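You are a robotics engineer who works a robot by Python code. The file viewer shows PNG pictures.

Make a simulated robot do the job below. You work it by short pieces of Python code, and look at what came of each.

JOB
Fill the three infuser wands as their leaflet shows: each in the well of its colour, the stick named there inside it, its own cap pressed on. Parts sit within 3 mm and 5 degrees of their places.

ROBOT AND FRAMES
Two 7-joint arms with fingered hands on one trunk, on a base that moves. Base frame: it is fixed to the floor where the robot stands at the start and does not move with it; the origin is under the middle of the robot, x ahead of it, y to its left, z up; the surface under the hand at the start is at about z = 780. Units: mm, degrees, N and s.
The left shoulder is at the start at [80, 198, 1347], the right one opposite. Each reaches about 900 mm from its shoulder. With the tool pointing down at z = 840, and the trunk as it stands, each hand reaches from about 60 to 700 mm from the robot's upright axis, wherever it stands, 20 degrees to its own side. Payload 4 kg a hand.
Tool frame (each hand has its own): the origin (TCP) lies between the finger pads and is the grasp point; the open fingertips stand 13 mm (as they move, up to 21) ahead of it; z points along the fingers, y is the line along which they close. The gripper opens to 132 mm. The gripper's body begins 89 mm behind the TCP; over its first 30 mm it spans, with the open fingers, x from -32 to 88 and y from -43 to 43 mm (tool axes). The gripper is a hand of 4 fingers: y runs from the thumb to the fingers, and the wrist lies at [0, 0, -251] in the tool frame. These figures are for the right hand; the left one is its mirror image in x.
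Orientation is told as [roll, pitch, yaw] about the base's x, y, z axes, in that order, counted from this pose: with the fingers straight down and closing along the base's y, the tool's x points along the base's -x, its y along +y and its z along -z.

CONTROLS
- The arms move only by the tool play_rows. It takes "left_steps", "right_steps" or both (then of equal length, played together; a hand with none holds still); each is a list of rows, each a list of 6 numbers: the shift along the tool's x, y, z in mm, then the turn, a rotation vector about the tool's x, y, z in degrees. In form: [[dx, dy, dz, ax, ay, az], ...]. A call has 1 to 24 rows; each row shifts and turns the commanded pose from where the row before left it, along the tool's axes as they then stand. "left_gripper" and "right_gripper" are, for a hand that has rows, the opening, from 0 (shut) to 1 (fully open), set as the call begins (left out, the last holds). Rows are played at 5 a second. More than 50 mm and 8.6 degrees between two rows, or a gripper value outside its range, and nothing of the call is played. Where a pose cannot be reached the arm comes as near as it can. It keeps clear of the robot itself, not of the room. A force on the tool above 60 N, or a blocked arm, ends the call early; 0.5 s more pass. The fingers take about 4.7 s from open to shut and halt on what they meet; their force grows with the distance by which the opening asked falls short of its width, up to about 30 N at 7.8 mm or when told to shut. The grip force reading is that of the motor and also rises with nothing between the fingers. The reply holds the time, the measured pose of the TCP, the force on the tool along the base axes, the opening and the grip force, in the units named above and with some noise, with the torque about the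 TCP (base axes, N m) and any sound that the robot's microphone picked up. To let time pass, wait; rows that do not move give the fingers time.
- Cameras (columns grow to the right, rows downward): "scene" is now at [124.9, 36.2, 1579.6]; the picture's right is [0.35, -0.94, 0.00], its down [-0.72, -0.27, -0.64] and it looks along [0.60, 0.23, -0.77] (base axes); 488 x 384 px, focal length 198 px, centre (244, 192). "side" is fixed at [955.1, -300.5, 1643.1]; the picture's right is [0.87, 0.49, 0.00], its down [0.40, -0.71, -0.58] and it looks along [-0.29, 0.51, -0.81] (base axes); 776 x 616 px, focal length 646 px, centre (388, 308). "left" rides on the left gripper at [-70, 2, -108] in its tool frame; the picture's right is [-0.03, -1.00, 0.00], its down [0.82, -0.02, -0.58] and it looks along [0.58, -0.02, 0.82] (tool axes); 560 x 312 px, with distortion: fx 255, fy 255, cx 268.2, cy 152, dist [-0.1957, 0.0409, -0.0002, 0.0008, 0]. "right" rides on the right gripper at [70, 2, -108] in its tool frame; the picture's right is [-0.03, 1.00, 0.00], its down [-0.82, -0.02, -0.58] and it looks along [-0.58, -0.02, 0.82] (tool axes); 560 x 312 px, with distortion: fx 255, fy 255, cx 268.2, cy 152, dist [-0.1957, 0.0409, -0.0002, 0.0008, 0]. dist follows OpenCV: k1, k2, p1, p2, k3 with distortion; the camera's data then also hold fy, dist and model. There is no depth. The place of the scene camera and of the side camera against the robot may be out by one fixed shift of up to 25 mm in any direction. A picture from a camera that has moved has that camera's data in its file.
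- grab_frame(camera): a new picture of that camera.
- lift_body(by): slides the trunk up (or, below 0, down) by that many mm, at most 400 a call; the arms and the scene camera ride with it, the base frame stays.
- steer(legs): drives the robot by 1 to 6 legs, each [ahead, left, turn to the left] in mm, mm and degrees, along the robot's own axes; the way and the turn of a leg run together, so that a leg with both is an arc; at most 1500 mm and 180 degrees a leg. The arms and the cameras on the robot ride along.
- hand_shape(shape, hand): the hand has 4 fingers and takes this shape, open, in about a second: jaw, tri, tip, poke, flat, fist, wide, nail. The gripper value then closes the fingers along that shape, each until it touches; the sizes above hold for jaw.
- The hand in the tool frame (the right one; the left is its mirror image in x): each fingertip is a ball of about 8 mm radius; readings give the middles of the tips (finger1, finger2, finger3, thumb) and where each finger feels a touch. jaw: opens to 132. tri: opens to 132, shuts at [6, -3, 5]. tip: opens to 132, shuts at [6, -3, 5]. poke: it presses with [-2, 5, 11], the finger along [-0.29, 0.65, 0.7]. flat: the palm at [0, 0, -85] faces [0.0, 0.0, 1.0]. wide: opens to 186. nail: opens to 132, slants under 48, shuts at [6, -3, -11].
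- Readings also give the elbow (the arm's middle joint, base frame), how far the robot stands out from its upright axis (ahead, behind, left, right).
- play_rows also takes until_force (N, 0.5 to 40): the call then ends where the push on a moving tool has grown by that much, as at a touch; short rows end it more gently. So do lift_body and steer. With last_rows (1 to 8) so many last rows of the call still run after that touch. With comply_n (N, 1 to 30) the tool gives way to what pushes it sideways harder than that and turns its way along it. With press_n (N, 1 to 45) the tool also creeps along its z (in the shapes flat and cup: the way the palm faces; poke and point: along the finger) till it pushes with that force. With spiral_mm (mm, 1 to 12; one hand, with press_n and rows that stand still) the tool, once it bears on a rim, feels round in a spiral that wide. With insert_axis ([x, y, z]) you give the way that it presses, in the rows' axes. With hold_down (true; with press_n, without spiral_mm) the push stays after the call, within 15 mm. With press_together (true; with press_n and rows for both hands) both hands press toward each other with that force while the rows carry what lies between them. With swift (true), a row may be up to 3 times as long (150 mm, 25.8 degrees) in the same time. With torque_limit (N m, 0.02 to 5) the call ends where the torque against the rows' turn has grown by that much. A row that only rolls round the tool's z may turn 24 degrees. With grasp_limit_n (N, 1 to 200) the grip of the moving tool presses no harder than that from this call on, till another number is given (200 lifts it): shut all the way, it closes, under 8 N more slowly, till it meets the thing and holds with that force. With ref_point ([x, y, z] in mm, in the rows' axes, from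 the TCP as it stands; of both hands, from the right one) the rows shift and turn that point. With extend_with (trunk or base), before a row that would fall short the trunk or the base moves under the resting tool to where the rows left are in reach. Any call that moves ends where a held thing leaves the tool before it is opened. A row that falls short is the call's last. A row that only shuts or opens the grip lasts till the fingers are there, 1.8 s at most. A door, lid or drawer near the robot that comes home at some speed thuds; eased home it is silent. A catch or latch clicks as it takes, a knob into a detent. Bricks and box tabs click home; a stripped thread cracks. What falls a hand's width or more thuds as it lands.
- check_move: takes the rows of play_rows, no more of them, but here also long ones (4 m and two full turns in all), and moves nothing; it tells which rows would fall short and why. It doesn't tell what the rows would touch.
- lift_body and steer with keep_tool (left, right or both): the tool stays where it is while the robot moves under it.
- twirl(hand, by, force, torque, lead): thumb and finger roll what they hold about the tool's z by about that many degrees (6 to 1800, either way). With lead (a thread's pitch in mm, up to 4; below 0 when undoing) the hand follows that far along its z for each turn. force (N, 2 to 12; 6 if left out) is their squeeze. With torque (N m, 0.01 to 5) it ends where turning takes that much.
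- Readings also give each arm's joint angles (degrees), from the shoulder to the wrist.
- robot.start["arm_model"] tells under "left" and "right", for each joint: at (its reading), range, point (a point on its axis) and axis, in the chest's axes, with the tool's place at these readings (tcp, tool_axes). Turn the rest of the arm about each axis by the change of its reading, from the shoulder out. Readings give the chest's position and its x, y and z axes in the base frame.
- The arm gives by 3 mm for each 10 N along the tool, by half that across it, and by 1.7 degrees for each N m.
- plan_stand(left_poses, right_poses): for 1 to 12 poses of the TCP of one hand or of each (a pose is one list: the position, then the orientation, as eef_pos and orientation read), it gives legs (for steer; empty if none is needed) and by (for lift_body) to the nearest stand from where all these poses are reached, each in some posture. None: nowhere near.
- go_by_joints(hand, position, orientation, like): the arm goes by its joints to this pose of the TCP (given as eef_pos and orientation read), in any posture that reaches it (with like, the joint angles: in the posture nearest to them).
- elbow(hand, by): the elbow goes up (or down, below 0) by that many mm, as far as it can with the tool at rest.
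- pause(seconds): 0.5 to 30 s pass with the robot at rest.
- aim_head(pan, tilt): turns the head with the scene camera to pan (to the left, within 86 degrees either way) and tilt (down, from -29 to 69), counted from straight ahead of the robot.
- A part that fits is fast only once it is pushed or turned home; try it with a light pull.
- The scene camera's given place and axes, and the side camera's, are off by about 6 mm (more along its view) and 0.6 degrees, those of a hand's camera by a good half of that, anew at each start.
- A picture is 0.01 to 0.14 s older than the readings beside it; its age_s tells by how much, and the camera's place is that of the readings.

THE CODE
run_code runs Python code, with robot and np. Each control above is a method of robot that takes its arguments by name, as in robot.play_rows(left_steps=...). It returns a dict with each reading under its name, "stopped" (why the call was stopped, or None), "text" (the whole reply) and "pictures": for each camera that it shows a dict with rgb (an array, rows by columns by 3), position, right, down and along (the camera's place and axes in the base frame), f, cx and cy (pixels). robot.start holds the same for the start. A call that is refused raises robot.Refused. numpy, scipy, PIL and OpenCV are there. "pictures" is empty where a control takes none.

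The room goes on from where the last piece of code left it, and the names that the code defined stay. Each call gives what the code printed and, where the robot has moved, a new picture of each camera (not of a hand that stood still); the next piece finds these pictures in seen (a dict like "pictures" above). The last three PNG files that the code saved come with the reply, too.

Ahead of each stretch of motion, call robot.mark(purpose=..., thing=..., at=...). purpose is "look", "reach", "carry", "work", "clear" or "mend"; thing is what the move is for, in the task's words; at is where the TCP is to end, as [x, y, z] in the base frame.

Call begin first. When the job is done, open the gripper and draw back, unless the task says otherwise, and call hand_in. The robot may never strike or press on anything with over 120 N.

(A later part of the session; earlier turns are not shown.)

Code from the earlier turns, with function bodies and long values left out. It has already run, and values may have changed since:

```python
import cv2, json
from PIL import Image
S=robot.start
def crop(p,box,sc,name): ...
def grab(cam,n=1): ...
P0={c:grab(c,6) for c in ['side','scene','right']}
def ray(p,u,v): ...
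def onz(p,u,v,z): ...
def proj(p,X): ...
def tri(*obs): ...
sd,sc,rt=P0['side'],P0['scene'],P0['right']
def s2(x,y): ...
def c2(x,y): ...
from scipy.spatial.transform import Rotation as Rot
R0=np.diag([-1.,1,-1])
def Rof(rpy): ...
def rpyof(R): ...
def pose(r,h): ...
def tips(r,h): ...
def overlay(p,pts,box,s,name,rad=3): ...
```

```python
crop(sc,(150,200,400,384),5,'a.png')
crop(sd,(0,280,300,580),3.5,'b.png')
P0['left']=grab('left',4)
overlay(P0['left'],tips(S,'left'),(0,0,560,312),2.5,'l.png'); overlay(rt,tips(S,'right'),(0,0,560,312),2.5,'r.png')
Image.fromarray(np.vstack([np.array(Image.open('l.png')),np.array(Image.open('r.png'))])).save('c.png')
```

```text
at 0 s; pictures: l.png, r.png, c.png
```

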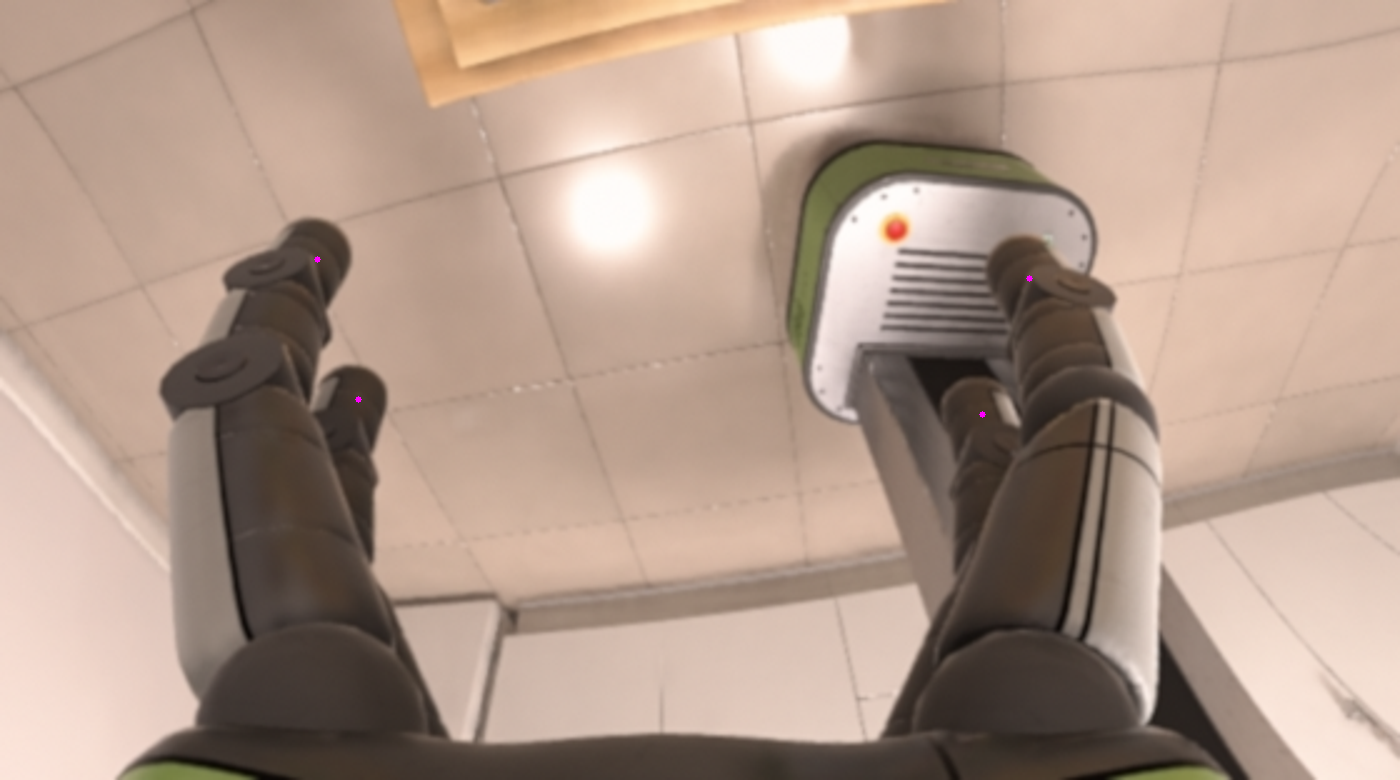

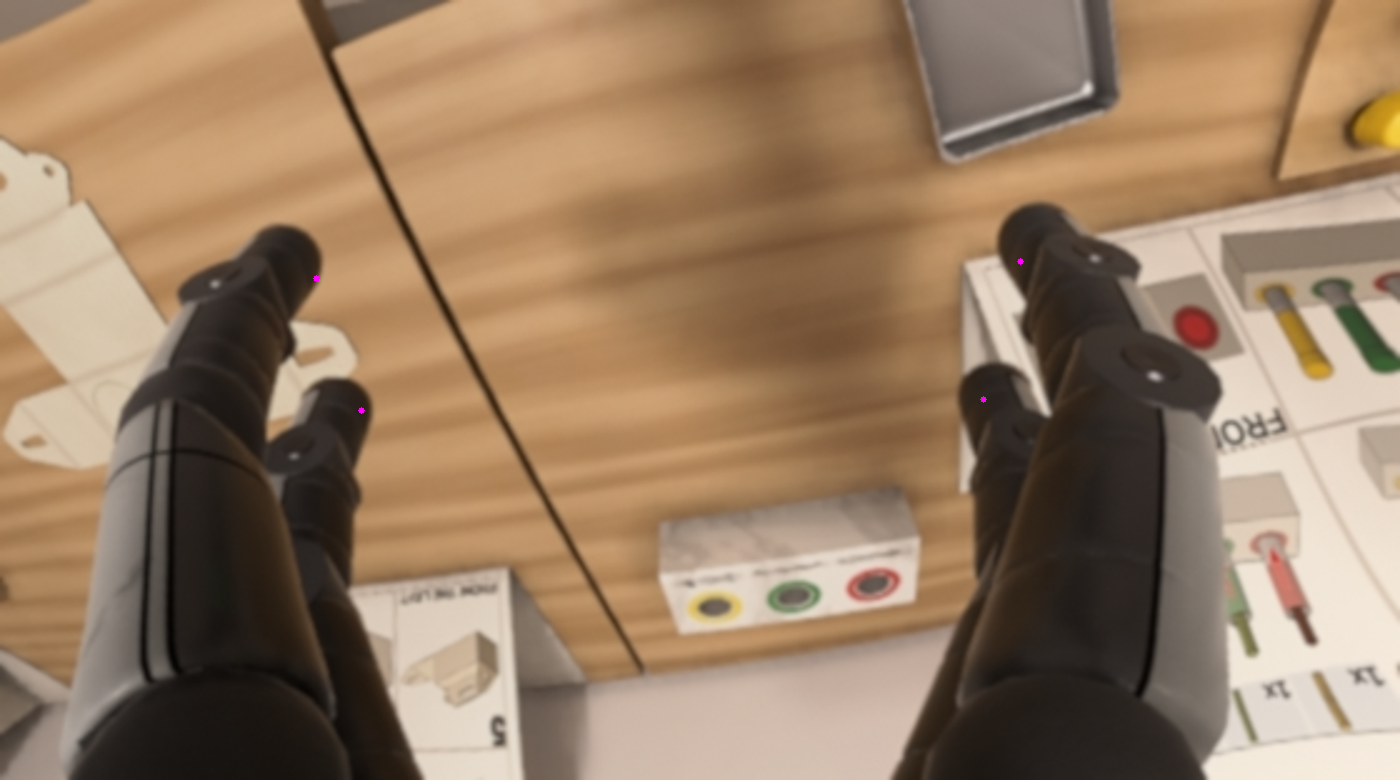

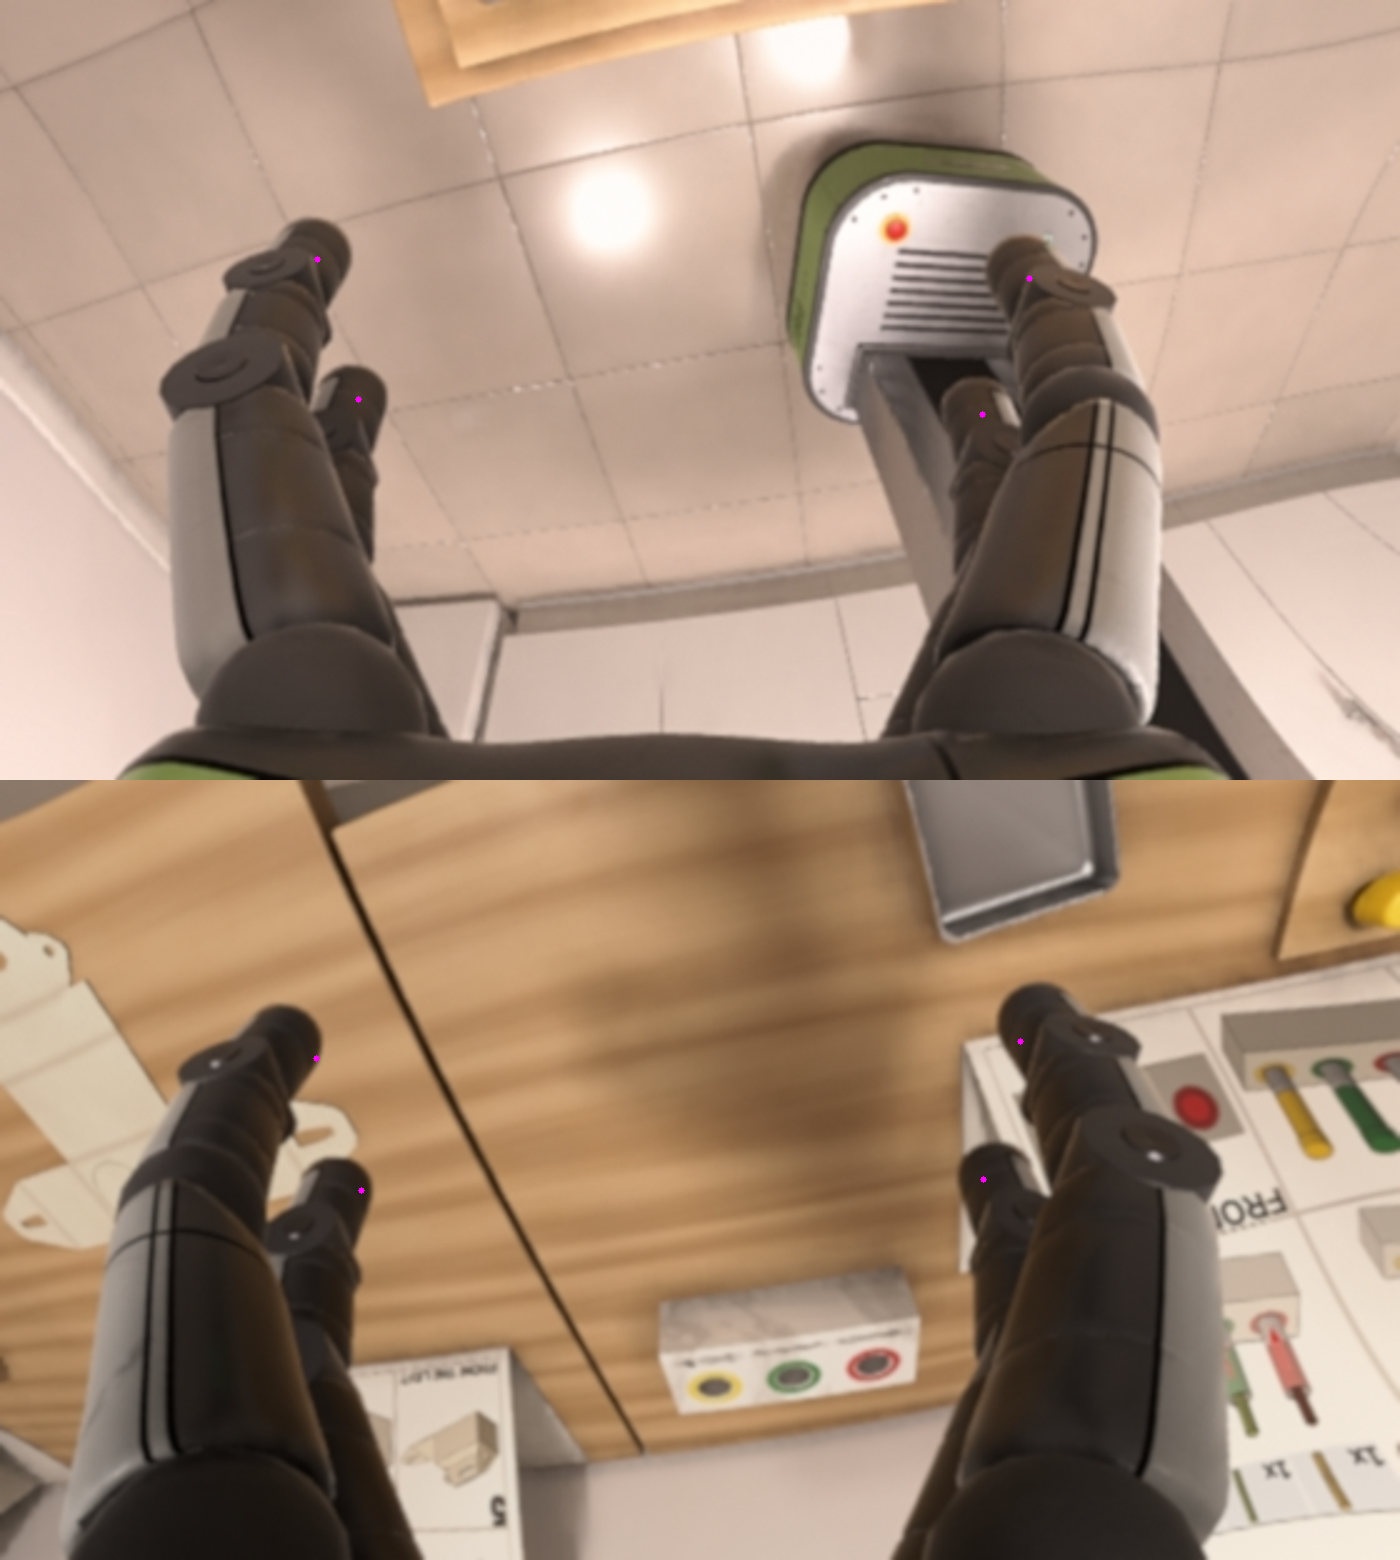

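View /workdir/runs/start0/a.png

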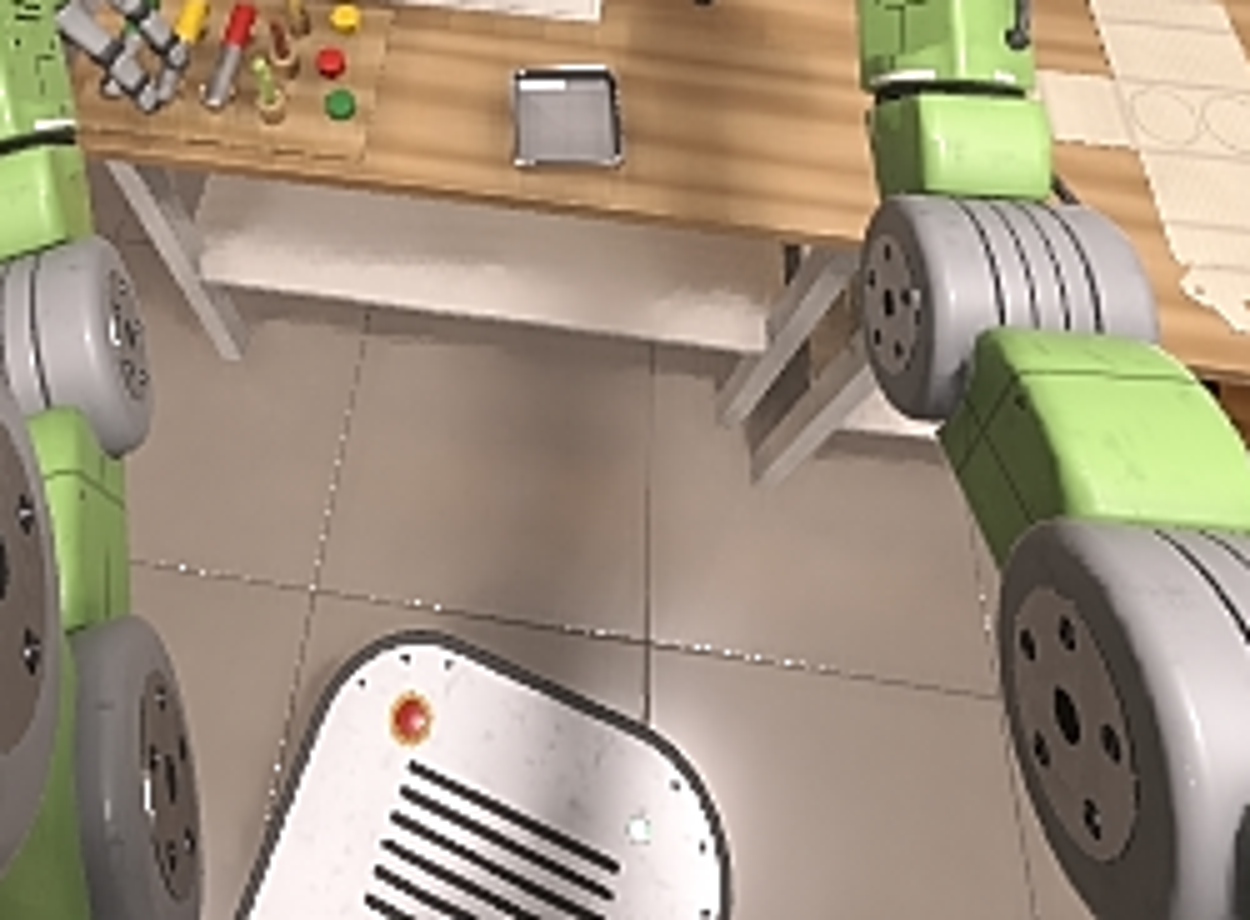

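View /workdir/runs/start0/b.png

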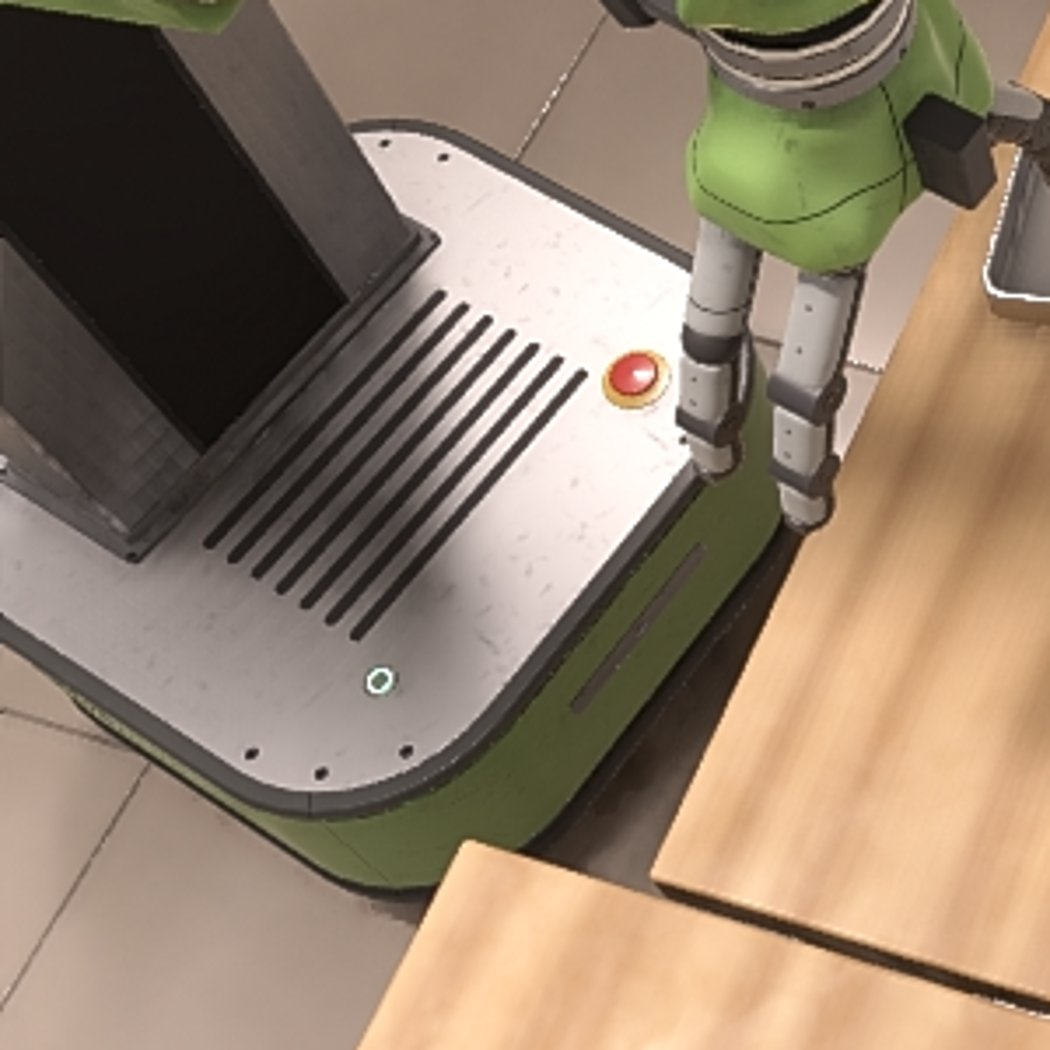

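```python
from scipy.optimize import least_squares
for c in P0: P0[c]['cam']=c
lf=P0['left']
CAMS=['side','scene','left','right']
CAL={c:np.zeros(6) for c in CAMS}; CAL['shift']=np.zeros(3)
def corr(p,cal=None):
    cal=cal or CAL; c=p['cam']; a=cal[c]
    B=np.array([p['right'],p['down'],p['along']]).T
    U,_,V=np.linalg.svd(B); B=U@V
    q=dict(p); q['position']=p['position']+B@a[:3]+(cal['shift'] if c in('side','scene') else 0)
    B=B@Rot.from_rotvec(np.radians(a[3:])).as_matrix(); q['right'],q['down'],q['along']=B.T
    return q
KN=[]  # (pic,u,v,X,sigma_px)
UN={}  # name -> list of (pic,u,v,sigma)
tl,tr=tips(S,'left'),tips(S,'right')
for X,uv in zip(tl,[(352.1,67.6),(333.9,61.5),(284.9,108.8),(303.8,116)]): KN.append((sd,*uv,X,.8))
for X,uv in zip(tr[1:],[(304.7,329.6),(230,426),(204.3,410.9)]): KN.append((sd,*uv,X,1))
KN+= [(sc,290.6,199,tr[0],.7),(sc,179.4,220.3,tl[2],.7),(sc,185.4,212.3,tl[3],.7)]
for X,uv in zip(tl,[(314,256),(355,397),(975,410),(1024,273)]): KN.append((lf,uv[0]/2.5,uv[1]/2.5,X,1.5))
for X,uv in zip(tr,[(1038,243),(993,396),(338,411),(282,264)]): KN.append((rt,uv[0]/2.5,uv[1]/2.5,X,1.5))
def add(n,*o,s=.6):
    for a in o: UN.setdefault(n,[]).append((*a,s))
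add('wR',(sd,524.3,450.5),(rt,349.4,234),c2(1012,316),s=.4)
add('wG',(sd,514.8,489.5),(rt,317.6,239),c2(1099,323),s=.4)
add('wY',(sd,504.8,531.5),(rt,286,243.1),s=.4)
add('cG',s2(226,638),c2(463,722));add('cR',s2(391,620),c2(449,655));add('cY',s2(558,668),c2(472,583))
add('sG',s2(254,320),c2(335,660));add('sR',s2(420,368),c2(362,602));add('sY',s2(587,424),c2(385,540))
add('lTL',(sd,556,93),c2(217,57));add('lTR',(sd,511.5,302),c2(935,113));add('lBR',(sd,388.5,379),c2(880,594),(rt,963/2.5,263/2.5));add('lBL',(sd,448,195),c2(236,526))
add('bBR',s2(620,843),c2(548,578),(rt,1281/2.5,177/2.5));add('bFR',s2(62,720),c2(500,818))
add('bFL',s2(340,107),(lf,460/2.5,68/2.5));add('tFL',s2(322,72),(lf,432/2.5,106/2.5));add('tFR',(sd,652/3.5,280+878/3.5),(rt,334/2.5,50/2.5))
add('estop',(sd,633/3.5,280+373/3.5),(sc,150+410/5,200+717/5),(lf,895/2.5,229/2.5),s=1)
PT={}
def bundle(verbose=True):
    names=[n for n in UN if len(UN[n])>1]
    x0=np.concatenate([CAL[c] for c in CAMS]+[CAL['shift']]+[tri(*[(corr(o[0]),o[1],o[2]) for o in UN[n]])[0] for n in names])
    def un(x):
        cal={c:x[6*i:6*i+6] for i,c in enumerate(CAMS)}; cal['shift']=x[24:27]; return cal
    def res(x,show=False):
        cal=un(x); r=[]; cache={}
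        def cp(p):
            if id(p) not in cache: cache[id(p)]=corr(p,cal)
            return cache[id(p)]
        for c in CAMS:
            k=1 if c in('side','scene') else .6
            r+=list(cal[c]/(k*np.array([4,4,8,.4,.4,.4])))
        r+=list(cal['shift']/12)
        for p,u,v,X,s in KN:
            e=proj(cp(p),X)-(u,v); r+=list(e/s)
            if show and np.abs(e/s).max()>2: print('KN',p['cam'],u,v,e)
        for i,n in enumerate(names):
            for p,u,v,s in UN[n]:
                e=proj(cp(p),x[27+3*i:30+3*i])-(u,v); r+=list(e/s)
                if show and np.abs(e/s).max()>2: print(n,p['cam'],u,v,e)
        return np.array(r)
    o=least_squares(res,x0,loss='soft_l1',f_scale=2); CAL.update(un(o.x)); res(o.x,True)
    for i,n in enumerate(names): PT[n]=o.x[27+3*i:30+3*i]
    if verbose:
        for c in CAL: print(c,np.round(CAL[c],2).tolist())
bundle()
d=PT['tFL']-PT['tFR']; TH=np.degrees(np.arctan2(-d[0],d[1])); print('TH',TH)
RT=Rot.from_euler('z',TH,degrees=True).as_matrix()
T2B=lambda v:RT@np.array(v,float); B2T=lambda v:RT.T@np.array(v,float)
for n in PT: print(n,PT[n],B2T(PT[n]))
sdc,scc=corr(sd),corr(sc)
for n,(x,y) in dict(legL=(235,360),legR=(725,425),leg2=(762,487)).items(): print(n,B2T(onz(scc,150+x/5,200+y/5,0)))
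for z in (100,150,200,250): print('shelf',z,B2T(onz(scc,150+200/5,200+278/5,z)),B2T(onz(scc,150+765/5,200+350/5,z)))
z=PT['estop'][2]-15
for x,y in [(550,680),(270,830),(725,900)]: print('base',onz(scc,150+x/5,200+y/5,z))
print(onz(sdc,690/3.5,280+665/3.5,15))
for n,a,b in [('G',(380,153),(722,217)),('Y',(335,256),(684,322)),('R',(288,363),(645,432))]: print(n,B2T(onz(sdc,*s2(*a)[1:],PT['cR'][2]-2)),B2T(onz(sdc,*s2(*b)[1:],PT['cR'][2]-2)))
for uv in [(282,364),(344,371),(353,319)]: print('tray',B2T(onz(sdc,*uv,805)))
```

```text
side [1.16, 0.69, -2.92, 0.05, 0.05, 0.02]
scene [-1.66, -0.27, -5.52, -0.3, -0.21, 0.17]
left [0.84, 0.7, -0.78, -0.06, 0.07, 0.1]
right [1.67, 0.86, 9.63, -0.18, 0.07, 0.16]
shift [2.93, 9.83, 14.19]
TH 13.297705147726605
wR [947.9 109.6 832.2] [ 947.7 -111.4  832.2]
wG [957.8  52.6 832.7] [ 944.2 -169.1  832.7]
wY [968.   -3.9 832.1] [ 941.1 -226.5  832.1]
cG [529.8 331.5 810.5] [591.8 200.8 810.5]
cR [568.7 360.1 811.7] [636.3 219.6 811.7]
cY [620.2 367.8 811.9] [688.2 215.3 811.9]
sG [507.  390.5 876.7] [583.2 263.4 876.7]
sR [554.1 403.2 868.8] [632.  265.  868.8]
sY [602.9 414.2 860.8] [682.  264.5 860.8]
lTL [ 769.4  578.5 1043.4] [ 881.8  386.1 1043.4]
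lTR [ 866.7  172.5 1044.7] [ 883.1  -31.5 1044.7]
lBR [720.1 136.8 787. ] [732.2 -32.5 787. ]
lBL [623.3 542.1 787.5] [731.3 384.2 787.5]
bBR [657.3 337.2 787.7] [717.2 177.  787.7]
bFR [493.2 296.2 788.3] [548.1 174.8 788.3]
bFL [429.7 566.2 790.4] [548.4 452.1 790.4]
tFL [410.4 585.6 782.8] [534.1 475.5 782.8]
tFR [ 594.7 -194.5  779.6] [ 534.1 -326.1  779.6]
estop [144.  130.1 262.2] [170.1  93.5 262.2]
legL [584.3 455.    0. ]
legR [ 586.2 -304.1    0. ]
leg2 [ 507.9 -354.5    0. ]
shelf 100 [669.3 516.  100. ] [ 670.2 -346.   100. ]
shelf 150 [651.4 499.3 150. ] [ 652.2 -333.9  150. ]
shelf 200 [633.4 482.6 200. ] [ 634.2 -321.8  200. ]
shelf 250 [615.5 466.  250. ] [ 616.2 -309.7  250. ]
base [231.   -1.2 247.2]
base [ 10.6 229.2 247.2]
base [ 123.9 -217.3  247.2]
[199.2  29.5  15. ]
G [574.5 413.3 809.7] [687.9 414.7 809.7]
Y [574.7 363.5 809.7] [687.8 365.2 809.7]
R [574.8 314.  809.7] [688.1 315.8 809.7]
tray [571.  -60.7 805. ]
tray [666.3 -46.2 805. ]
tray [649.9  49.3 805. ]
at 0 s; pictures: none, as the robot has not moved
```

```python
AM=S['arm_model']
def fk(h,q,allp=False):
    m=AM[h]; R=np.eye(3); t=np.zeros(3); pts=[]
    for i in range(7):
        a=np.array(m['axis'][i]);a=a/np.linalg.norm(a);p=np.array(m['point'][i]); pts.append(R@p+t)
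        Ri=Rot.from_rotvec(a*np.radians(q[i]-m['at'][i])).as_matrix()
        t=t+R@(p-Ri@p); R=R@Ri
    P=R@np.array(m['tcp'])+t; Q=R@np.array(m['tool_axes']).T
    return (P,Q,np.array(pts)) if allp else (P,Q)
def ik(h,P,Q,q0,w=.02):
    rg=np.array(AM[h]['range']); q0=np.clip(q0,rg[:,0]+1e-3,rg[:,1]-1e-3)
    def f(q):
        p,R=fk(h,q); return np.concatenate([p-P,np.degrees(Rot.from_matrix(R@Q.T).as_rotvec())*4,w*(q-q0)])
    o=least_squares(f,q0,bounds=(rg[:,0],rg[:,1])); return o.x,np.linalg.norm(o.fun[:6])
Rz=lambda a:Rot.from_euler('z',a,degrees=True).as_matrix()
Ry=lambda a:Rot.from_euler('y',a,degrees=True).as_matrix()
Rx=lambda a:Rot.from_euler('x',a,degrees=True).as_matrix()
def OT(yaw,tilt,flip=0): return Rz(yaw)@Ry(-tilt)@R0@Rz(flip)   # in table frame
def simpath(h,stand,wps,flip,q0=None,N=6):
    n,l,hd,zc=stand; q=np.array(AM[h]['at']) if q0 is None else np.array(q0,float); prev=None
    for w in wps:
        w=np.array(w,float); me=0
        for s in (np.linspace(0,1,N+1)[1:] if prev is not None else [1]):
            x=w if prev is None else prev+(w-prev)*s
            q,e=ik(h,Rz(hd).T@(x[:3]-[n,l,zc]),Rz(hd).T@OT(x[3],x[4],flip),q); me=max(me,e)
        pts=fk(h,q,True)[2]@Rz(hd).T+[n,l,zc]
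        print(w,'q',q.round(0),'err %.1f'%me,'elb',pts[3].round(0),'wr',pts[5].round(0)); prev=w
    return q
wps=[(660,414,950,0,0),(660,414,808,0,0),(660,315,808,0,0),(650,315,930,0,0),(680,50,960,10,45),(800,-111,960,10,90),(948,-111,940,10,90),(948,-111,870,10,90),(941,-227,870,10,90),(800,-150,950,10,60),(583,264,865,0,35),(682,264,850,0,35),(700,0,1000,0,35),(948,-111,1000,0,35),(941,-227,910,0,35),(700,0,1000,0,35),(592,200,805,0,35)]
print('left');simpath('left',(220,-130,-30,1300),wps,0)
print('right');simpath('right',(300,200,0,1300),wps,180,q0=[-30,-12,77,53,106,160,-60]);
```

```text
left
[660. 414. 950.   0.   0.] q [ 86.  11.  58.  45. 117. 151. 151.] err 0.0 elb [ 497.  170. 1111.] wr [ 660.  414. 1201.]
[660. 414. 808.   0.   0.] q [ 86.  14.  33.  51. 138. 122. 172.] err 0.0 elb [ 490.  159. 1050.] wr [ 660.  414. 1059.]
[660. 315. 808.   0.   0.] q [ 79.  -3.  37.  72. 131. 133. 172.] err 0.0 elb [ 460.   87. 1013.] wr [ 660.  315. 1059.]
[650. 315. 930.   0.   0.] q [ 80. -13.  70.  60. 110. 159. 150.] err 0.0 elb [ 464.   95. 1076.] wr [ 650.  315. 1181.]
[680.  50. 960.  10.  45.] q [ 68. -19.  17. 147. 132. 164. 172.] err 94.8 elb [363. -16. 973.] wr [ 526.  112. 1200.]
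[ 800. -111.  960.   10.   90.] q [  6.  12.   4. 147.  80. 164. 172.] err 260.5 elb [490. -47. 985.] wr [ 602.  -98. 1267.]
[ 948. -111.  940.   10.   90.] q [ 17.  32. -12. 138.  94. 164. 172.] err 297.1 elb [ 558.  -39. 1012.] wr [ 706.  -74. 1279.]
[ 948. -111.  870.   10.   90.] q [ 20.  29. -12. 133.  98. 164. 172.] err 332.2 elb [ 547.  -28. 1004.] wr [ 727.  -61. 1251.]
[ 941. -227.  870.   10.   90.] q [  5.  32. -12. 130.  89. 164. 172.] err 352.7 elb [ 547.  -76. 1013.] wr [ 714. -155. 1258.]
[ 800. -150.  950.   10.   60.] q [  6.  19. -11. 147.  84. 164. 172.] err 326.0 elb [486. -43. 980.] wr [ 636. -109. 1239.]
[583. 264. 865.   0.  35.] q [107.  -3. -12. 133. 164. 135. 156.] err 185.2 elb [381. -16. 961.] wr [ 445.  263. 1074.]
[682. 264. 850.   0.  35.] q [ 90.   5. -12. 124. 164. 127. 172.] err 21.8 elb [401.  29. 962.] wr [ 544.  278. 1071.]
[ 700.    0. 1000.    0.   35.] q [ 51. -18.  19. 147. 124. 164. 172.] err 75.5 elb [372.  -4. 974.] wr [ 551.   66. 1213.]
[ 948. -111. 1000.    0.   35.] q [ 20.  41. -12. 113.  99. 164. 172.] err 141.1 elb [ 605.  -36. 1045.] wr [ 816.  -72. 1266.]
[ 941. -227.  910.    0.   35.] q [ 11.  41. -12. 105.  99. 164. 172.] err 208.9 elb [ 593.  -72. 1043.] wr [ 824. -153. 1229.]
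[ 700.    0. 1000.    0.   35.] q [ 51. -18.  19. 147. 124. 164. 172.] err 183.1 elb [372.  -4. 974.] wr [ 551.   66. 1213.]
[592. 200. 805.   0.  35.] q [ 98. -12. -12. 134. 164. 124. 165.] err 56.4 elb [359. -63. 968.] wr [ 470.  214. 1037.]
right
[660. 414. 950.   0.   0.] q [-56.  11.  63.  37. 122. 145. -92.] err 0.0 elb [ 492.  169. 1123.] wr [ 660.  414. 1201.]
[660. 414. 808.   0.   0.] q [-56.  13.  39.  43. 140. 118. -74.] err 0.0 elb [ 486.  161. 1063.] wr [ 660.  414. 1059.]
[660. 315. 808.   0.   0.] q [-48.  -9.  53.  57. 136. 126. -86.] err 0.0 elb [ 455.   87. 1038.] wr [ 660.  315. 1059.]
[650. 315. 930.   0.   0.] q [ -49.  -15.   78.   50.  119.  149. -102.] err 0.0 elb [ 457.   93. 1094.] wr [ 650.  315. 1181.]
[680.  50. 960.  10.  45.] q [  -8.  -65.   47.  129.  159.   79. -114.] err 0.0 elb [ 211.  -22. 1057.] wr [ 505.   19. 1138.]
[ 800. -111.  960.   10.   90.] q [ 42. -11. -15. 121. 102. -61.  23.] err 67.3 elb [323.  50. 968.] wr [ 553. -155.  960.]
[ 948. -111.  940.   10.   90.] q [ 26.  11. -15.  97.  98. -42.  14.] err 0.0 elb [425. -22. 965.] wr [ 701. -155.  940.]
[ 948. -111.  870.   10.   90.] q [ 26.  15. -18.  82. 117. -43.  -8.] err 0.0 elb [438. -28. 968.] wr [ 701. -155.  870.]
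[ 941. -227.  870.   10.   90.] q [ 41.  27. -19.  66. 119. -61.  -4.] err 0.0 elb [478. -86. 989.] wr [ 694. -271.  870.]
[ 800. -150.  950.   10.   60.] q [ 42.  -5.  -4. 127.  72. -92.  72.] err 0.0 elb [374.   4. 961.] wr [ 586. -188. 1076.]
[583. 264. 865.   0.  35.] q [-63. -66.  85.  77.   4. -90. 172.] err 55.5 elb [ 347.  -57. 1084.] wr [ 487.  216. 1080.]
[682. 264. 850.   0.  35.] q [-56. -46.  76.  67.  -0. -91. 172.] err 47.8 elb [ 374.   -3. 1056.] wr [ 547.  252. 1058.]
[ 700.    0. 1000.    0.   35.] q [   0.  -66.   73.  116.   34. -107.  124.] err 0.0 elb [ 280.    2. 1069.] wr [ 556.    0. 1206.]
[ 948. -111. 1000.    0.   35.] q [  15.   -3.   65.   57.   41. -103.  109.] err 0.0 elb [ 530.  -39. 1087.] wr [ 804. -111. 1206.]
[ 941. -227.  910.    0.   35.] q [ 29.   5.  50.  50.  43. -89.  88.] err 0.0 elb [ 530.  -82. 1068.] wr [ 797. -227. 1116.]
[ 700.    0. 1000.    0.   35.] q [   0.  -64.   71.  117.   35. -109.  125.] err 0.0 elb [ 284.    2. 1063.] wr [ 556.   -0. 1206.]
[592. 200. 805.   0.  35.] q [-59. -60.  59.  92.   0. -85. 172.] err 34.4 elb [ 320.  -93. 1047.] wr [ 479.  168. 1019.]
at 0 s; pictures: none, as the robot has not moved
```

```python
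# planar table of wrist (r,z) -> range of forearm pitch, with 4 deg joint margin
def planar(q2,q3,q4):
    m=AM['right'];P=np.array(m['point']);az=np.radians(16.75);e=np.array([np.cos(az),np.sin(az),0])
    c=lambda v:complex(v@e,v[2]); a=m['at']
    L1,L2,L3=c(P[2]-P[1]),c(P[3]-P[2]),c(P[5]-P[3])
    t1=np.radians(q2-a[1]);t2=t1+np.radians(q3-a[2]);t3=t2+np.radians(q4-a[3])
    return L1*np.exp(1j*t1)+L2*np.exp(1j*t2)+L3*np.exp(1j*t3)
g=np.meshgrid(np.arange(-45,120,1.),np.arange(-22,92,1.5),np.arange(6,144,1.5),indexing='ij')
W=planar(*g).ravel(); pit=(g[0]+g[1]+g[2]-90).ravel(); print(np.abs(W).max())
ir=np.round(W.real/10).astype(int)+70; iz=np.round(W.imag/10).astype(int)+70
PM=np.full((141,141),999.); np.minimum.at(PM,(ir,iz),pit)
print('r    ',np.arange(200,661,40))
for z in range(-40,-441,-40): print(z,PM[70+np.arange(200,661,40)//10,70+z//10].round(0))
wps=[(640,340,930,0,-10),(662,315,808,0,-20),(662,414,808,0,-20),(662,414,900,0,-10),(700,50,950,10,30),(830,-130,960,10,70),(948,-111,940,10,70),(948,-111,870,10,70),(941,-227,870,10,70),(800,-150,950,10,60),(583,264,865,0,0),(583,264,950,0,0),(682,264,850,0,0),(740,0,950,0,0),(760,-130,980,0,0),(948,-111,990,0,0),(941,-227,990,0,0),(941,-227,905,0,0),(740,0,900,0,0),(592,200,805,0,0)]
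simpath('right',(255,150,20,1347),wps,0);
```

```text
646.986586137004
r     [200 240 280 320 360 400 440 480 520 560 600 640]
-40 [51. 46. 40. 38. 36. 32. 26. 19. 16. 14. 10. -6.]
-80 [45. 41. 35. 30. 28. 26. 20. 13. 11. 10.  6. -9.]
-120 [38. 35. 30. 23. 22. 18. 14.  8.  6.  4.  0. -7.]
-160 [ 30.  28.  24.  17.  14.  12.   6.   2.   2.   0.  -4. 999.]
-200 [ 23.  21.  17.  11.   7.   4.  -2.  -2.  -3.  -6. -12. 999.]
-240 [ 16.  14.  10.   4.  -1.  -4.  -8.  -7.  -8. -11. -23. 999.]
-280 [  8.   6.   3.  -6.  -8. -13. -12. -12. -14. -18. 999. 999.]
-320 [  0.  -1.  -6. -15. -18. -18. -17. -18. -20. -32. 999. 999.]
-360 [ -7. -10. -16. -25. -24. -22. -22. -24. -28. 999. 999. 999.]
-400 [-16. -19. -33. -31. -28. -28. -28. -31. 999. 999. 999. 999.]
-440 [-25. -40. -37. -35. -34. -34. -35. -40. 999. 999. 999. 999.]
[640. 340. 930.   0. -10.] q [-31.   2.  47.  63. 114. 164.  70.] err 0.0 elb [ 495.  111. 1097.] wr [ 684.  340. 1177.]
[662. 315. 808.   0. -20.] q [-23.  17.  17.  58. 143. 136.  84.] err 0.0 elb [ 523.  107. 1068.] wr [ 748.  315. 1044.]
[662. 414. 808.   0. -20.] q [-30.  43.   1.  37. 157. 115. 101.] err 0.0 elb [ 559.  187. 1129.] wr [ 748.  414. 1044.]
[662. 414. 900.   0. -10.] q [-34.  25.  23.  55. 134. 141.  92.] err 0.0 elb [ 526.  168. 1111.] wr [ 706.  414. 1147.]
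[700.  50. 950.  10.  30.] q [  8. -43.  36. 126. 144. 108.  57.] err 0.0 elb [ 298.  -31. 1053.] wr [ 576.   28. 1168.]
[ 830. -130.  960.   10.   70.] q [ 29. -14. -12. 133. 164.  48.  73.] err 91.0 elb [ 315.    3. 1017.] wr [ 614.  -46. 1070.]
[ 948. -111.  940.   10.   70.] q [ 26.   4. -12. 111. 164.  42.  77.] err 88.4 elb [ 419.  -13. 1008.] wr [ 722.  -46. 1042.]
[ 948. -111.  870.   10.   70.] q [ 26.  11. -26.  99. 164.  14.  93.] err 79.0 elb [ 417.  -13. 1011.] wr [715. -46. 943.]
[ 941. -227.  870.   10.   70.] q [ 37.  16. -26.  90. 164.   6.  94.] err 118.0 elb [ 444.  -25. 1014.] wr [ 725. -112.  925.]
[ 800. -150.  950.   10.   60.] q [ 44.  -3. -12. 138. 164.  95.  36.] err 116.3 elb [ 380.   -3. 1008.] wr [ 631. -114. 1146.]
[583. 264. 865.   0.   0.] q [-36.   7. -12. 121. 110. 160.  75.] err 40.0 elb [ 420.   26. 1010.] wr [ 583.  264. 1116.]
[583. 264. 950.   0.   0.] q [-36. -30.  67.  81. 106. 164.  71.] err 0.0 elb [ 422.   28. 1089.] wr [ 583.  264. 1201.]
[682. 264. 850.   0.   0.] q [-24.  -7.  36.  77. 130. 135.  84.] err 0.0 elb [ 463.   54. 1051.] wr [ 682.  264. 1101.]
[740.   0. 950.   0.   0.] q [ 18. -32.  75.  72. 115. 153.  27.] err 0.0 elb [ 448.   -9. 1106.] wr [ 740.   -0. 1201.]
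[ 760. -130.  980.    0.    0.] q [ 38. -25.  83.  57. 115. 153.   7.] err 0.0 elb [ 482.  -39. 1136.] wr [ 760. -130. 1231.]
[ 948. -111.  990.    0.    0.] q [ 30.  32.  40.  35. 129. 136.  29.] err 0.0 elb [ 650.  -57. 1187.] wr [ 948. -111. 1241.]
[ 941. -227.  990.    0.    0.] q [ 42.  41.  32.  29. 133. 129.  22.] err 0.0 elb [ 657. -114. 1208.] wr [ 941. -227. 1241.]
[ 941. -227.  905.    0.    0.] q [ 42.  43.  19.  30. 143. 113.  31.] err 0.0 elb [ 656. -114. 1179.] wr [ 941. -227. 1156.]
[740.   0. 900.   0.   0.] q [ 18. -26.  58.  79. 122. 145.  34.] err 0.0 elb [ 443.   -9. 1074.] wr [ 740.   -0. 1151.]
[592. 200. 805.   0.   0.] q [-27. -27.  35.  93. 136. 125.  93.] err 0.0 elb [ 383.  -24. 1036.] wr [ 592.  200. 1056.]
at 0 s; pictures: none, as the robot has not moved
```

```python
simpath('left',(235,-140,-25,1347),wps,180,q0=[70,0,60,50,115,150,-70]);
crop(sd,(230,0,400,130),6,'a.png')
crop(sd,(140,150,340,440),4,'b.png')
crop(sc,(100,120,240,260),7,'c.png')
p,R=pose(S,'right')
for uv in [(178,275),(166,268),(258,315),(266,307),(283,313),(285,331),(277,340),(264,334)]:
    o,d=ray(sdc,*uv); o=R.T@(o-p); d=R.T@d; print(uv,o-d*o[1]/d[1])
for uv in [(351,127),(442,133),(417,192)]: print(B2T(onz(scc,*uv,1044)),B2T(onz(scc,*uv,783)))
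```

```text
[640. 340. 930.   0. -10.] q [ 74.  -2.  53.  59. 101. 160. -33.] err 0.0 elb [ 486.  117. 1104.] wr [ 684.  340. 1177.]
[662. 315. 808.   0. -20.] q [ 66.  14.  22.  55. 115. 136.  -4.] err 0.0 elb [ 516.  115. 1071.] wr [ 748.  315. 1044.]
[662. 414. 808.   0. -20.] q [ 74.  38.   7.  37. 126. 117.   2.] err 0.0 elb [ 551.  191. 1122.] wr [ 748.  414. 1044.]
[662. 414. 900.   0. -10.] q [ 77.  21.  30.  52. 117. 140. -19.] err 0.0 elb [ 518.  173. 1113.] wr [ 706.  414. 1147.]
[700.  50. 950.  10.  30.] q [ 32. -32.  21. 133. 141. 113.  55.] err 0.0 elb [ 302.   -5. 1034.] wr [ 576.   28. 1168.]
[ 830. -130.  960.   10.   70.] q [-15. -14.   4. 112. 104.  70. 131.] err 0.0 elb [ 364.   26. 1013.] wr [ 597. -171. 1046.]
[ 948. -111.  940.   10.   70.] q [ -1.   3.   2.  94. 116.  53. 130.] err 0.0 elb [ 439.  -19. 1015.] wr [ 715. -152. 1026.]
[ 948. -111.  870.   10.   70.] q [ -1.   7.  -4.  83. 106.  44. 149.] err 0.0 elb [ 444.  -21. 1014.] wr [ 715. -152.  956.]
[ 941. -227.  870.   10.   70.] q [-15.  18.  -6.  70.  94.  59. 157.] err 0.0 elb [ 482.  -75. 1032.] wr [ 708. -268.  956.]
[ 800. -150.  950.   10.   60.] q [-19. -14.   7. 115. 108.  85. 120.] err 0.0 elb [ 370.   22. 1013.] wr [ 586. -188. 1076.]
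[583. 264. 865.   0.   0.] q [ 78. -20.  37.  94. 123. 144. -20.] err 0.0 elb [ 404.   26. 1040.] wr [ 583.  264. 1116.]
[583. 264. 950.   0.   0.] q [ 78. -32.  68.  82. 106. 163. -37.] err 0.0 elb [ 411.   35. 1090.] wr [ 583.  264. 1201.]
[682. 264. 850.   0.   0.] q [ 66.  -6.  32.  81. 128. 137.  -3.] err 0.0 elb [ 455.   64. 1045.] wr [ 682.  264. 1101.]
[740.   0. 950.   0.   0.] q [ 24. -24.  65.  78. 106. 164.  17.] err 0.0 elb [ 454.    4. 1090.] wr [ 740.    0. 1201.]
[ 760. -130.  980.    0.    0.] q [  5. -17.  71.  63. 106. 164.  36.] err 0.0 elb [ 491.  -32. 1120.] wr [ 760. -130. 1231.]
[ 948. -111.  990.    0.    0.] q [ 13.  38.  28.  42. 127. 138.  49.] err 0.0 elb [ 653.  -50. 1181.] wr [ 948. -111. 1241.]
[ 941. -227.  990.    0.    0.] q [  2.  49.  17.  38. 133. 131.  65.] err 0.0 elb [ 660. -109. 1204.] wr [ 941. -227. 1241.]
[ 941. -227.  905.    0.    0.] q [  2.  53.   4.  34. 144. 111.  77.] err 0.0 elb [ 659. -109. 1186.] wr [ 941. -227. 1156.]
[740.   0. 900.   0.   0.] q [ 24. -21.  52.  82. 119. 149.  30.] err 0.0 elb [ 445.    4. 1065.] wr [ 740.   -0. 1151.]
[592. 200. 805.   0.   0.] q [ 69. -32.  41.  89. 137. 123.   4.] err 0.0 elb [ 370.  -12. 1044.] wr [ 592.  200. 1056.]
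(178, 275) [  74.7    0.  -126.6]
(166, 268) [  90.1    0.  -128.9]
(258, 315) [ -28.1    0.  -125.2]
(266, 307) [ -42.3    0.  -148.6]
(283, 313) [ -62.9    0.  -152.8]
(285, 331) [ -60.1    0.  -119.8]
(277, 340) [-45.7   0.  -92.4]
(264, 334) [-29.    0.  -91.3]
[1064.5 -393.2 1044. ] [1503.8 -586.2  783. ]
[1064.7 -811.3 1044. ] [ 1504.2 -1201.2   783. ]
[ 662.9 -540.8 1044. ] [ 913.1 -803.4  783. ]
at 0 s; pictures: a.png, b.png, c.png
```

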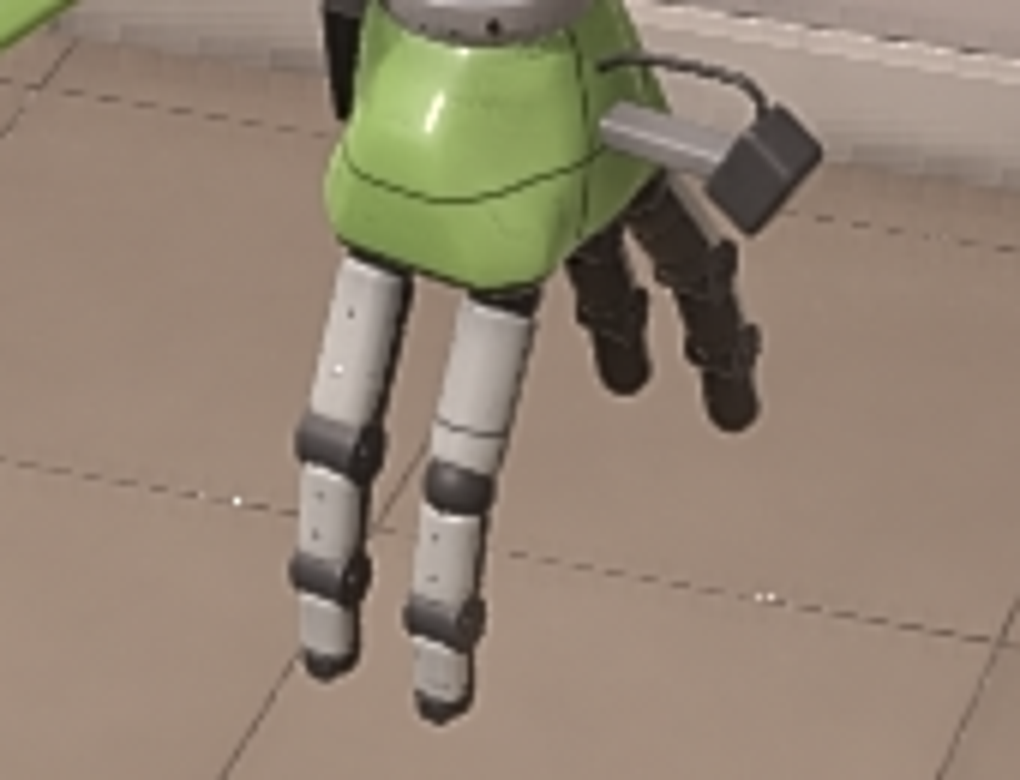

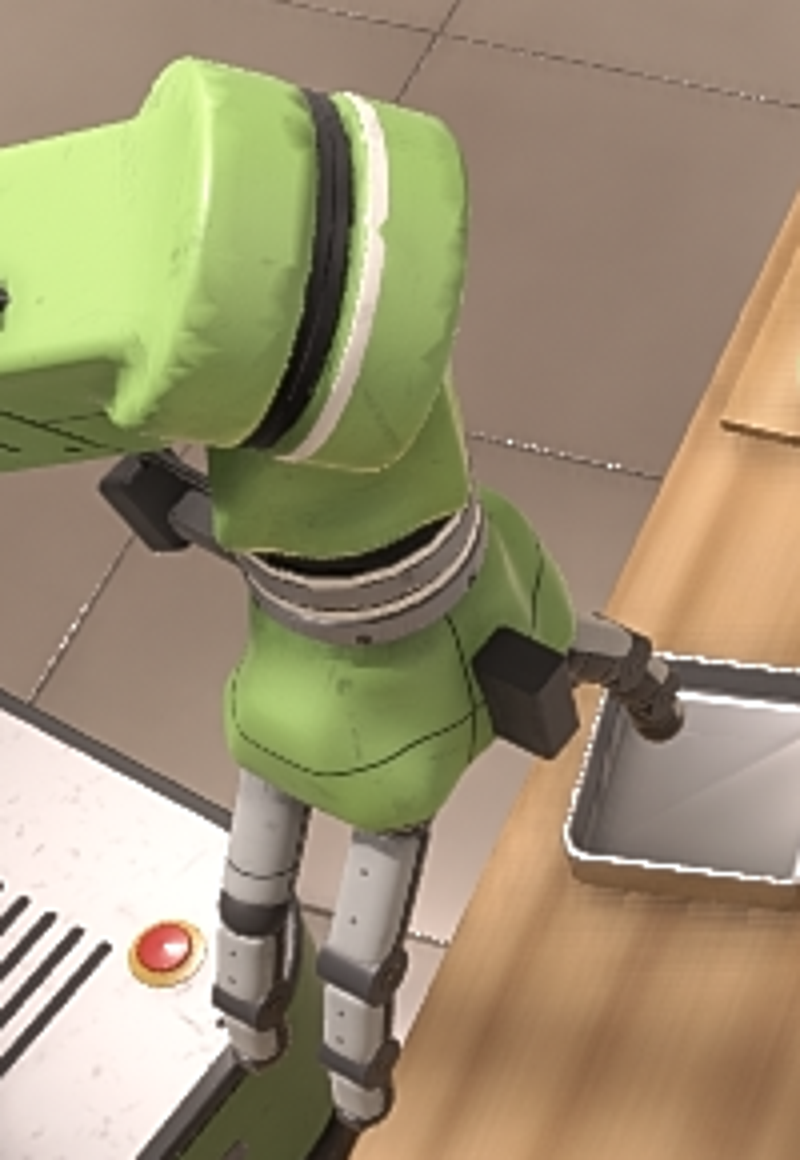

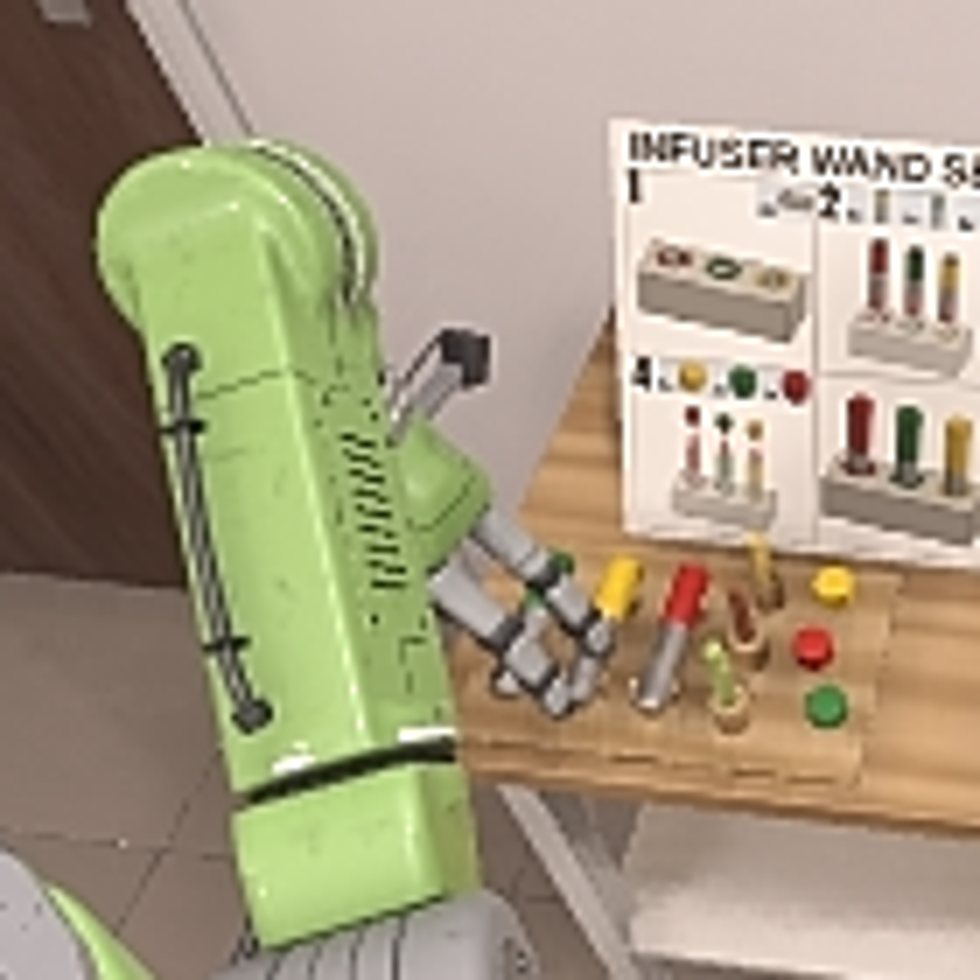

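```python
from scipy.interpolate import PchipInterpolator
from scipy.spatial.transform import Slerp
from scipy.ndimage import gaussian_filter1d
LAST=S
def O(yaw,tilt): return OT(yaw,tilt,180)
def cur(r=None):
    p,R=pose(r or LAST,'left'); return RT.T@p,RT.T@R
def mkpath(wps,v=35,w=7.5,start=None,ramp=2.5,nmin=2):
    p0,Q0=start or cur(); Ps=np.array([p0]+[np.array(a,float) for a,b in wps]); Qs=[Q0]
    for a,b in wps: Qs.append(Qs[-1] if b is None else b)
    Qs=Rot.from_matrix(np.array(Qs))
    d=np.maximum(np.linalg.norm(np.diff(Ps,axis=0),axis=1)/v,np.degrees((Qs[:-1].inv()*Qs[1:]).magnitude())/w)+1e-3
    t=np.r_[0,np.cumsum(d)]; u=np.linspace(0,t[-1],600); F=PchipInterpolator(t,Ps); G=Slerp(t,Qs)
    PP=F(u);QQ=G(u)
    s=np.r_[0,np.cumsum(np.maximum(np.linalg.norm(np.diff(PP,axis=0),axis=1)/v,np.degrees((QQ[:-1].inv()*QQ[1:]).magnitude())/w)+1e-9)]
    n=nmin
    while True:
        k=np.arange(n)+.5; sp=np.minimum(1,np.minimum(k+.3,n-k+.3)/ramp)
        if sp.sum()>=s[-1]: break
        n+=1
    uu=np.clip(np.interp(np.cumsum(sp)/sp.sum()*s[-1],s,u),0,t[-1])
    poses=[(p0,Q0)]+[(F(x),G(x).as_matrix()) for x in uu]
    rows=[[float(x) for x in np.r_[a[1].T@(b[0]-a[0]),np.degrees(Rot.from_matrix(a[1].T@b[1]).as_rotvec())]] for a,b in zip(poses[:-1],poses[1:])]
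    return rows,poses
def yt(Q):
    M=Q@Rz(180).T@R0; a=Rot.from_matrix(M).as_euler('ZXY',degrees=True); return np.array([a[0],-a[2],a[1]])
def rep(r):
    global LAST; LAST=r; p,Q=cur()
    print('t',r['time_s'],'TCP',p,'yaw,tilt,roll',yt(Q),'F',B2T(r['left_wrist_force']),'w',r['left_grip_width'],'gf',r['left_finger_force'],'stop:',r['stopped'])
    return r
def go(wps,grip=None,v=35,w=7.5,start=None,ramp=2.5,nmin=2,**kw):
    rows,_=mkpath(wps,v,w,start,ramp,nmin); assert len(rows)<=24,len(rows)
    if grip is not None: kw['left_gripper']=grip
    return rep(robot.play_rows(left_steps=rows,**kw))
def chk(wps,v=35,w=7.5,start=None,ramp=2.5):
    rows,ps=mkpath(wps,v,w,start,ramp); print(len(rows),'rows'); print(robot.check_move(left_steps=rows[:24])['text']); return ps
def mark(pu,th,p): robot.mark(purpose=pu,thing=th,at=[round(float(x),1) for x in T2B(p)])
W1=[((570,337,960),OT(-97,0)),((635,315,915),O(0,-10))]
ps=chk(W1,w=8.2,ramp=2)
```

```text
22 rows
every row is in reach
left fingertips at the last pose, as now bent (base frame): [[543.0, 375.0, 915.0], [577.0, 384.0, 909.0], [543.0, 528.0, 909.0], [509.0, 520.0, 915.0]]
at 0 s; pictures: scene, side
```

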